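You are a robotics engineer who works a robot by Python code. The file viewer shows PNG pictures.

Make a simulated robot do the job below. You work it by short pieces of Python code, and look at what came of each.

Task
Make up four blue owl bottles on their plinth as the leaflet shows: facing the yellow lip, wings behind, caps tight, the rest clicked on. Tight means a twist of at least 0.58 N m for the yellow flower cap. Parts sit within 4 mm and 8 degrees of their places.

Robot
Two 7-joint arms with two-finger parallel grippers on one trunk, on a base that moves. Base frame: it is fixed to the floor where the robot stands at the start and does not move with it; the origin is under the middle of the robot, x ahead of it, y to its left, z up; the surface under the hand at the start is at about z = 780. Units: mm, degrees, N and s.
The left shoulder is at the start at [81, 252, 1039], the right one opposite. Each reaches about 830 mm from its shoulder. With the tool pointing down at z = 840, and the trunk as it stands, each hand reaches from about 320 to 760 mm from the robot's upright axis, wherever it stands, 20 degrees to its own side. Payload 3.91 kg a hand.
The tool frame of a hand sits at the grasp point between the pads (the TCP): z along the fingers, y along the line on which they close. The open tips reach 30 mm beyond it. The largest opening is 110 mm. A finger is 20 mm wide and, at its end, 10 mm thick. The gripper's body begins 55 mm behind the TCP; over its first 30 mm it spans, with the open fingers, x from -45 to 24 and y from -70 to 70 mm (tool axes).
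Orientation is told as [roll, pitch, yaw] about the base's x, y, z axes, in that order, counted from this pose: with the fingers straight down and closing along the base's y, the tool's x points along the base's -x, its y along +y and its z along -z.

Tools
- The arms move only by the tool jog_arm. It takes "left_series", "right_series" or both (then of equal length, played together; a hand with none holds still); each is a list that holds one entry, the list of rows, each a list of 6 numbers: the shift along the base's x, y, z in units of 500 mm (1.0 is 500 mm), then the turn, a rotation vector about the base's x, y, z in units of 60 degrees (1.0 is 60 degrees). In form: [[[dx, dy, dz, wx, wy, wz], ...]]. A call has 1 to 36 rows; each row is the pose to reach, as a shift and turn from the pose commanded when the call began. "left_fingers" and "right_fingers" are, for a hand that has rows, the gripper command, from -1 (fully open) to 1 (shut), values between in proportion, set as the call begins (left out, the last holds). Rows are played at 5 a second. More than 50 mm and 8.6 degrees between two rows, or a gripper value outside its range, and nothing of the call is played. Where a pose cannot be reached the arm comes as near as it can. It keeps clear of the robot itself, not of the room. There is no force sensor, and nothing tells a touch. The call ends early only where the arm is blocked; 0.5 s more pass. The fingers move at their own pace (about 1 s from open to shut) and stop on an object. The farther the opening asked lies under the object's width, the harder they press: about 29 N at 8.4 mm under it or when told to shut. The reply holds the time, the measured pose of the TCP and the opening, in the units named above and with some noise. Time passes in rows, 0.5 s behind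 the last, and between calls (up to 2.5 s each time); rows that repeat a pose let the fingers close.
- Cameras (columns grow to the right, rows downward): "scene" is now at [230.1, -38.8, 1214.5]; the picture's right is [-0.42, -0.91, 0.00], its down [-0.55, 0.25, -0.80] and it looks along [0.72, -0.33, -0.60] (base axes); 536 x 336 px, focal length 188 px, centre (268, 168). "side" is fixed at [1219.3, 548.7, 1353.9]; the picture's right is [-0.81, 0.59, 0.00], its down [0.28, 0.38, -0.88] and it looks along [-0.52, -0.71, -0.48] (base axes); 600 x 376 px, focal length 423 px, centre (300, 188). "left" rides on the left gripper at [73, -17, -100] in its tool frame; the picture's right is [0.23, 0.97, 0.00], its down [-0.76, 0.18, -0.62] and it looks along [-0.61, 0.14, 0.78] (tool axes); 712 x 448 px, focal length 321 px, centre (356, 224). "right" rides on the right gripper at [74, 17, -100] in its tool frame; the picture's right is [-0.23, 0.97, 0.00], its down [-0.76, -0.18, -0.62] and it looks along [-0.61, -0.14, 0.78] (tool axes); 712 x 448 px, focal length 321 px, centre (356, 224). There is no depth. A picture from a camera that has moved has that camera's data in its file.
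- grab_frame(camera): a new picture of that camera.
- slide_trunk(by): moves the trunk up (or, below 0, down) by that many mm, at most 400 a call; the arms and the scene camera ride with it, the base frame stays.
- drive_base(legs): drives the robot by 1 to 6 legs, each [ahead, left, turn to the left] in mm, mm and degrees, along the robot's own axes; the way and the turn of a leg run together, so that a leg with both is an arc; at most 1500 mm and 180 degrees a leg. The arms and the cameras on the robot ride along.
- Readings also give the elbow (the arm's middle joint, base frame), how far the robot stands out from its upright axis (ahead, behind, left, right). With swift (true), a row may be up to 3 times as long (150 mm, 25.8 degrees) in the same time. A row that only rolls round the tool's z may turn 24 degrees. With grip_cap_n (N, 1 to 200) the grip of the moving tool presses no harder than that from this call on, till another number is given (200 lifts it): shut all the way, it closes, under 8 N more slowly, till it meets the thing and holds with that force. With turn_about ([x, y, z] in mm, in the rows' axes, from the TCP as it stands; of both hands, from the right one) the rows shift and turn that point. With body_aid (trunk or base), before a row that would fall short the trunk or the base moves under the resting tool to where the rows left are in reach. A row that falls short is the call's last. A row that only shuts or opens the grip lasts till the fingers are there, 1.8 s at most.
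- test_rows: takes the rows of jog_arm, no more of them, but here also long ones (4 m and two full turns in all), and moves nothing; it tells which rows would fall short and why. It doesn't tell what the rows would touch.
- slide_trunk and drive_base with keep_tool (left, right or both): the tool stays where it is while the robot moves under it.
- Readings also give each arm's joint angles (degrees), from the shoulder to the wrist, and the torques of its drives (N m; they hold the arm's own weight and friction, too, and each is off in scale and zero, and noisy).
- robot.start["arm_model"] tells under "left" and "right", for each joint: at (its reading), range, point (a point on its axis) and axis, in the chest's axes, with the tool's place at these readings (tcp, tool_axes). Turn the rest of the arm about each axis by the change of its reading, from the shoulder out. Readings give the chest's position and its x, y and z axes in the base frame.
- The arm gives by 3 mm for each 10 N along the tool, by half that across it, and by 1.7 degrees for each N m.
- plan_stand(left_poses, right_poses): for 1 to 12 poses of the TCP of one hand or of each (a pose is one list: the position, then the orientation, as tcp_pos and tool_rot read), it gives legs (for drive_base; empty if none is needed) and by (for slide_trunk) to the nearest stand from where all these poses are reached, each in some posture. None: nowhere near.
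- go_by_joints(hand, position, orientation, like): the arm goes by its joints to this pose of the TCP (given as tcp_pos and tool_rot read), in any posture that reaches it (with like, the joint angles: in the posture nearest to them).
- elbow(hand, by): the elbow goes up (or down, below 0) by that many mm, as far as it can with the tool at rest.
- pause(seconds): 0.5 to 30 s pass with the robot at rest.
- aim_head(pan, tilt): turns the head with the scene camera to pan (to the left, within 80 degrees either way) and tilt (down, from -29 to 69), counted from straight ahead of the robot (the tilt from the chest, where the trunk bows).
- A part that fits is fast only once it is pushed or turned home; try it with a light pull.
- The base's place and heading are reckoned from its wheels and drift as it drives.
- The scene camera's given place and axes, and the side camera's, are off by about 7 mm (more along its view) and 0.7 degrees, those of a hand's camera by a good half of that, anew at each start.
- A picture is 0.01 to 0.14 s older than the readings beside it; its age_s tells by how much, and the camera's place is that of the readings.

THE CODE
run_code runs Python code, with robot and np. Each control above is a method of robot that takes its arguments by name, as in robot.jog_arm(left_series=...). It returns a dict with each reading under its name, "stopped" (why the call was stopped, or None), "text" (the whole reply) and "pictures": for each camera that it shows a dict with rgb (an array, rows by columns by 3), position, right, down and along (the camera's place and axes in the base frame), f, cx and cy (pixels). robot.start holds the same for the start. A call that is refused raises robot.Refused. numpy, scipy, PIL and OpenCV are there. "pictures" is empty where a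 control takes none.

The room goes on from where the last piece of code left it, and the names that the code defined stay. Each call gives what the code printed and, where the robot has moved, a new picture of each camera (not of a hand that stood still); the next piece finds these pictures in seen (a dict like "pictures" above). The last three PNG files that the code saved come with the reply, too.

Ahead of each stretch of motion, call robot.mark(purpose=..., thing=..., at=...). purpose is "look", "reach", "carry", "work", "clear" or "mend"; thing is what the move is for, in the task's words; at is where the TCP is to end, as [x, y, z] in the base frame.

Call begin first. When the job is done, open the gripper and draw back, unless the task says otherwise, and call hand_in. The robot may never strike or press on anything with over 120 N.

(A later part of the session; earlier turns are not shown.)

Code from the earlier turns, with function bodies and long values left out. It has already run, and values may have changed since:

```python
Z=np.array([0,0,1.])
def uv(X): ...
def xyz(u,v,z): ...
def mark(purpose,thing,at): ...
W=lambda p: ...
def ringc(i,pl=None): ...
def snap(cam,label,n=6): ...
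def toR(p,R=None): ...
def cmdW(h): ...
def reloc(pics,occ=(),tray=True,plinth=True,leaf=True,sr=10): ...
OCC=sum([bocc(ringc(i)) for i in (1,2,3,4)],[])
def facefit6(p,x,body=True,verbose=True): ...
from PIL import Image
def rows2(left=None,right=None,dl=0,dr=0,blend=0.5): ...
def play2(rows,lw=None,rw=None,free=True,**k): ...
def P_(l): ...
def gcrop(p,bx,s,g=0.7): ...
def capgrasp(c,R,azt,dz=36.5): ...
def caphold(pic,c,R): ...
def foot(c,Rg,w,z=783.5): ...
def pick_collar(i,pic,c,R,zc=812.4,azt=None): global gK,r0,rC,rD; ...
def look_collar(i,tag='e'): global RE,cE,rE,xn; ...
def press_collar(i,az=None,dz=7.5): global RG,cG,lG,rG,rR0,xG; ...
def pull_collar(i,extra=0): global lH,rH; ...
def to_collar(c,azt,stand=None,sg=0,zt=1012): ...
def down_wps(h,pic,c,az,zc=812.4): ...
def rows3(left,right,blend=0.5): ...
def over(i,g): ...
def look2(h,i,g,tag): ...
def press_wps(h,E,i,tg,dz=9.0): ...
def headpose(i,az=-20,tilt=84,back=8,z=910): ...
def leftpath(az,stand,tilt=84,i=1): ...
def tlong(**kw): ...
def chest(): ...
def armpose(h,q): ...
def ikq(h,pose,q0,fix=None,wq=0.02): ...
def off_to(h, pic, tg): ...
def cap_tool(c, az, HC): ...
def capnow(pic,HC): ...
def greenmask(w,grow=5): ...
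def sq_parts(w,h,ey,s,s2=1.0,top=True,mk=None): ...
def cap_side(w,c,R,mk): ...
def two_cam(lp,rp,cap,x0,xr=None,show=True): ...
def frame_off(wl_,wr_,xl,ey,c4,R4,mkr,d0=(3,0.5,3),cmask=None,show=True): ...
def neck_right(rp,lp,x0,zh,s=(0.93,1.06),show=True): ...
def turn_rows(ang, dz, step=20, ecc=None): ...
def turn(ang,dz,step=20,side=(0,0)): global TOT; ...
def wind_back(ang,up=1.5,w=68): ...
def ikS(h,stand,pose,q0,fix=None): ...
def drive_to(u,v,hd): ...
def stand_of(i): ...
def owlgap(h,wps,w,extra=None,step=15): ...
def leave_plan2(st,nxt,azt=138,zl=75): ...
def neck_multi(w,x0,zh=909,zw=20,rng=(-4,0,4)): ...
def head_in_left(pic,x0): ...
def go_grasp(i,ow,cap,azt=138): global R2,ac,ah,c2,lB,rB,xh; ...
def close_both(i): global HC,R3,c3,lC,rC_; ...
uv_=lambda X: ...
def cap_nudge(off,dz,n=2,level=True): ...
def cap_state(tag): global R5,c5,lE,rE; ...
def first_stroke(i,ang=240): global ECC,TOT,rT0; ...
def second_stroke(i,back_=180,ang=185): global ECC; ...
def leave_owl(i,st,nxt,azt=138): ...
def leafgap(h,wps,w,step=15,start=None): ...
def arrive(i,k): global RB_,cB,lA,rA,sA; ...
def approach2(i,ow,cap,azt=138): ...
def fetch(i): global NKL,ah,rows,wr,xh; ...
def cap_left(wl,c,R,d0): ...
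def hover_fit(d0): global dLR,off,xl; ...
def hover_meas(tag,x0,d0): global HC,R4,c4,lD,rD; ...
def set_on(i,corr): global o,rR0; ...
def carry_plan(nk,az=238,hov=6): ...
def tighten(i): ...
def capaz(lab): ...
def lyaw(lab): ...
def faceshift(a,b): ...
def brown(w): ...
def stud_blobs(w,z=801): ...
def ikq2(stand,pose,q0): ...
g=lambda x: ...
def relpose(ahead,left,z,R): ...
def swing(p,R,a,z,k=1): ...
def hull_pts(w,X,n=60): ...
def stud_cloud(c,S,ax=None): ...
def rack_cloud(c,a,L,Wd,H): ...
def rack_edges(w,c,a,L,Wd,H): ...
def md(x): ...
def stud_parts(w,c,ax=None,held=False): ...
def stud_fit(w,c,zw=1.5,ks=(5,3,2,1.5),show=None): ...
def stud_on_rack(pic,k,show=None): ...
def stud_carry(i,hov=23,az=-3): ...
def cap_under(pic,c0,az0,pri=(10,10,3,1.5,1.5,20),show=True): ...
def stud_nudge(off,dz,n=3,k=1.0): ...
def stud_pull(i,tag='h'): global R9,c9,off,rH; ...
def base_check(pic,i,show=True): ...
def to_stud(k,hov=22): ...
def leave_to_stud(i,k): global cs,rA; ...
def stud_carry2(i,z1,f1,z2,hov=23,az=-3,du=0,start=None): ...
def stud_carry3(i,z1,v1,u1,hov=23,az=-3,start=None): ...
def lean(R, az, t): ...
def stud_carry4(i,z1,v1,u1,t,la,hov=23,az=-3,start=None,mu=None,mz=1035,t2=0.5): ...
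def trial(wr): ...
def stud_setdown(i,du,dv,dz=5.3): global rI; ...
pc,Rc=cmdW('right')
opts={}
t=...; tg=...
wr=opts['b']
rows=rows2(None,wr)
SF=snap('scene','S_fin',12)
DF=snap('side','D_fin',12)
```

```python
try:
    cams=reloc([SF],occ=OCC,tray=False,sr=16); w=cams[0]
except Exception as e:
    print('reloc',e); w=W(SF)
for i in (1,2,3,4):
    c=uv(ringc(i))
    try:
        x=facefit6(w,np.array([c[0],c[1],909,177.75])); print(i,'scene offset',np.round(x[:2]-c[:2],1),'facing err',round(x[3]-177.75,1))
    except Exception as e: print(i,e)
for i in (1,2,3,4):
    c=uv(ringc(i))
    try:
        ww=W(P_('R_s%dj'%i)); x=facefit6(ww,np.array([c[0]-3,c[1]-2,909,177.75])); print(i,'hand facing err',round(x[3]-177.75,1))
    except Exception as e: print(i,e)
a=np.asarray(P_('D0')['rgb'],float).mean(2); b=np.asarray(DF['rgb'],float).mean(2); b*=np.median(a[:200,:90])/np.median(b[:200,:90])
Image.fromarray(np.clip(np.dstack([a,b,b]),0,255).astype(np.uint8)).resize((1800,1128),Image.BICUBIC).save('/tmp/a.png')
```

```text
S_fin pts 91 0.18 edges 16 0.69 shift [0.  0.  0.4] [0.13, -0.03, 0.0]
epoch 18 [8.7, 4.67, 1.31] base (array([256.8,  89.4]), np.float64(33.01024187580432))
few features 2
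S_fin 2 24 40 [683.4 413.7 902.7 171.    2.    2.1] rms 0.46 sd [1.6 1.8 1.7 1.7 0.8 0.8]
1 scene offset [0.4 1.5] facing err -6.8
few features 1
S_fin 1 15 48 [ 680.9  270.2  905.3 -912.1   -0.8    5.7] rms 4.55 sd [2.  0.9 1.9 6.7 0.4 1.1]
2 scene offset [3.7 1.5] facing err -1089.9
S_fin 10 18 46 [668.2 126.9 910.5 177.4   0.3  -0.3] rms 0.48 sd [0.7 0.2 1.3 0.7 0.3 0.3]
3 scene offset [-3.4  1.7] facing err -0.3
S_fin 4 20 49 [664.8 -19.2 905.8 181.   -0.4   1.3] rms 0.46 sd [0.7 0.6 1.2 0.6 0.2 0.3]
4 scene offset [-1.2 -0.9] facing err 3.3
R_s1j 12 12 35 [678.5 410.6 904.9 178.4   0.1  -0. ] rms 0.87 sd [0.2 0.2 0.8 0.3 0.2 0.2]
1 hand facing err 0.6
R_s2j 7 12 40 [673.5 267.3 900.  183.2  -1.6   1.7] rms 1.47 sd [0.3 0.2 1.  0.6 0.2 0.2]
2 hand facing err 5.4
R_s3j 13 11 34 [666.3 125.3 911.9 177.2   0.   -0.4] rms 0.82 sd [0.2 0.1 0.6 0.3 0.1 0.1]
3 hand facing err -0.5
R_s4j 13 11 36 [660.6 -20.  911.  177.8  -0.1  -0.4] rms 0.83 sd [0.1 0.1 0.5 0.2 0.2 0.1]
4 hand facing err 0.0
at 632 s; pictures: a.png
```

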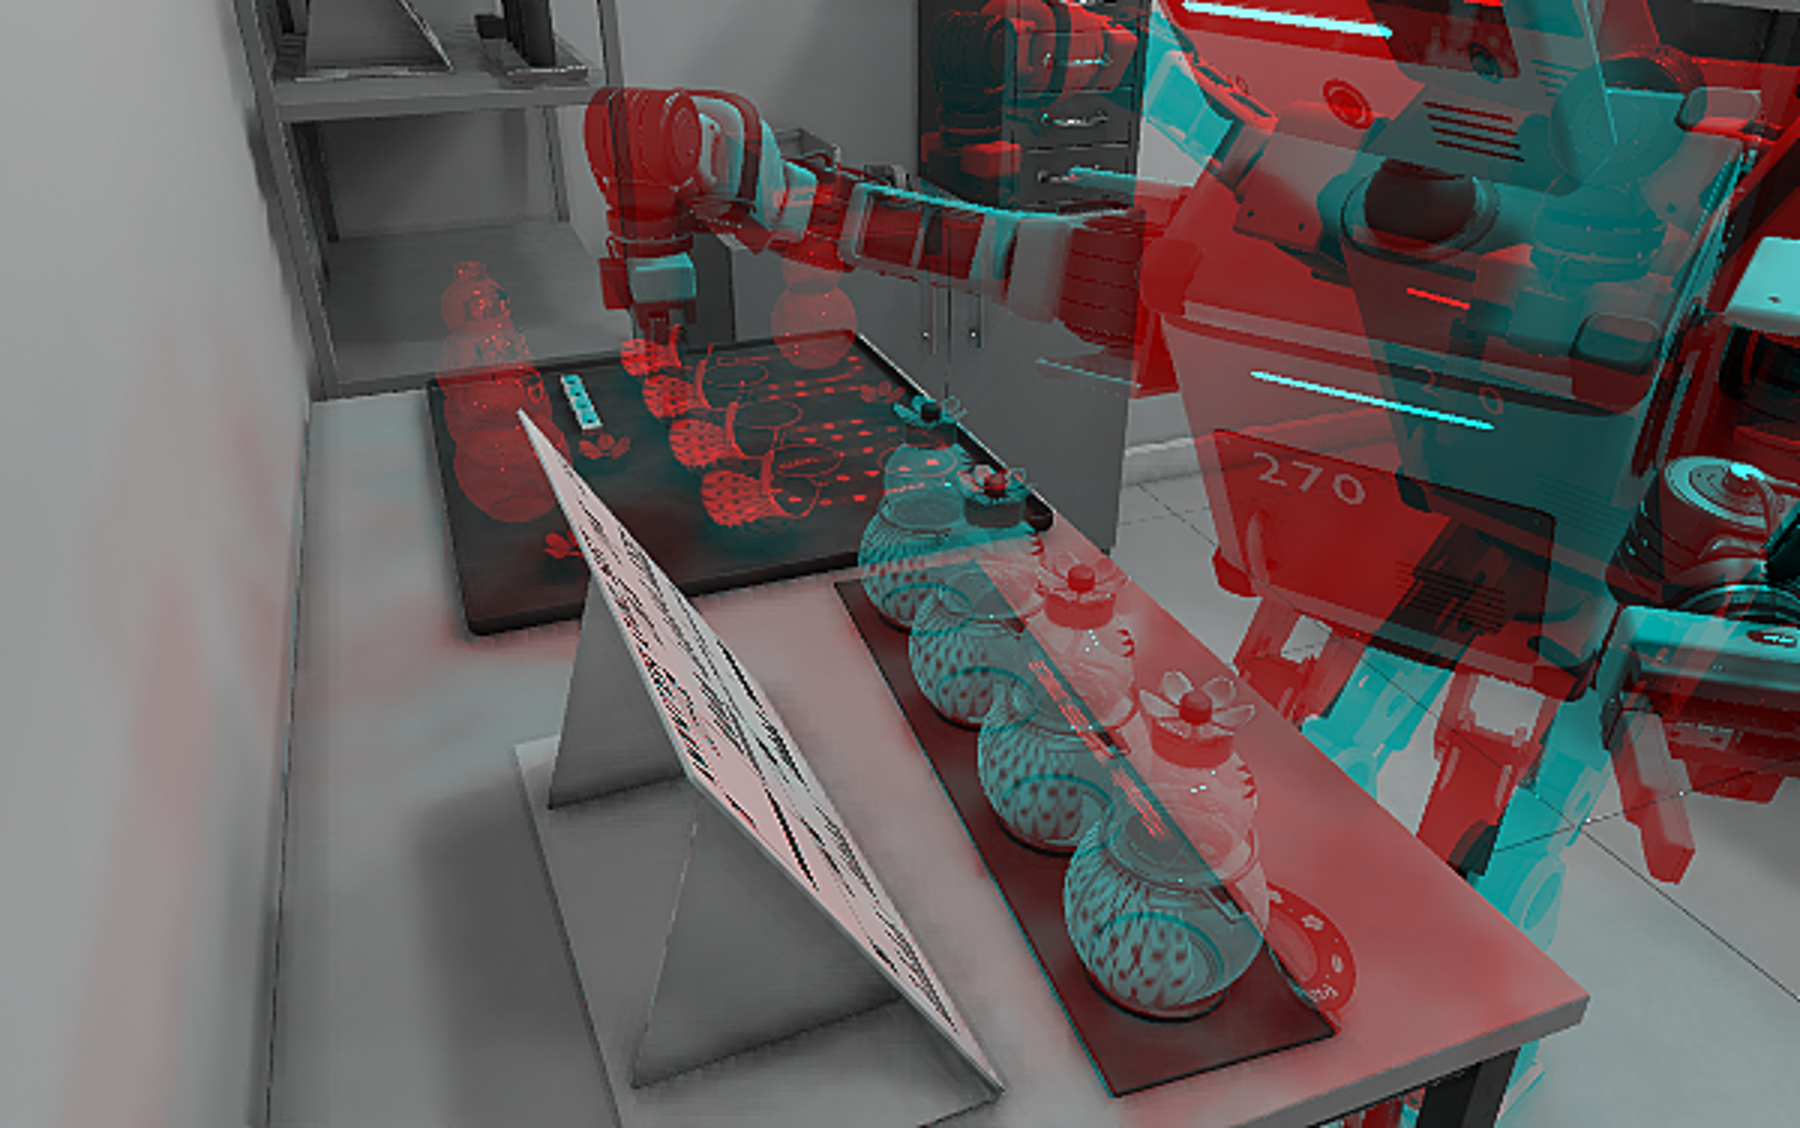

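```python
for lab,c0 in (('R_s2j',(671.8,265.7)),('R_s2d',(675.3,265.7)),('R_s1j',(677,409.6))):
    ww=W(P_(lab)); x=facefit6(ww,np.array([c0[0],c0[1],910,178.5])); x=facefit6(ww,np.r_[x[:4]]); print(lab,'facing err',round(x[3]-177.75,1))
for i in (1,2):
    c=uv(ringc(i))
    for du in (-4,):
        x=facefit6(w,np.array([c[0]+du,c[1]+1,910,178.5])); print(i,'scene facing err',round(x[3]-177.75,1))
Image.fromarray(np.hstack([gcrop(P_('R_s%dj'%i),(280,0,470,225),3,0.7) for i in (1,2,3,4)])).save('/tmp/a.png')
```

```text
R_s2j 13 11 41 [670.4 265.7 910.7 179.5  -0.1  -0.3] rms 0.87 sd [0.2 0.1 0.6 0.3 0.2 0.1]
R_s2j 13 11 40 [670.4 265.7 910.4 179.7  -0.1  -0.3] rms 0.86 sd [0.1 0.1 0.6 0.2 0.2 0.1]
R_s2j facing err 1.9
R_s2d 12 11 39 [673.9 265.6 908.4 178.7   0.1  -0.5] rms 0.94 sd [0.2 0.2 0.8 0.4 0.2 0.2]
R_s2d 12 11 41 [673.9 265.6 908.9 178.7   0.1  -0.5] rms 0.87 sd [0.2 0.1 0.7 0.3 0.2 0.1]
R_s2d facing err 1.0
R_s1j 13 11 37 [678.4 410.4 904.1 177.1   0.3  -0.1] rms 0.96 sd [0.2 0.2 0.9 0.2 0.2 0.2]
R_s1j 13 12 35 [678.4 410.6 904.8 177.7   0.2  -0.1] rms 0.88 sd [0.2 0.2 0.8 0.3 0.3 0.2]
R_s1j facing err -0.0
S_fin 5 24 42 [680.8 413.6 906.2 175.2   0.8   1. ] rms 0.78 sd [0.9 1.1 1.2 1.2 0.5 0.4]
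1 scene facing err -2.6
S_fin 11 20 47 [667.9 265.6 917.  178.8  -0.2  -0.9] rms 0.42 sd [0.7 0.4 1.3 0.6 0.3 0.3]
2 scene facing err 1.0
at 632 s; pictures: none, as the robot has not moved
```

Request:
hand_in()

```text
Handed in.
```

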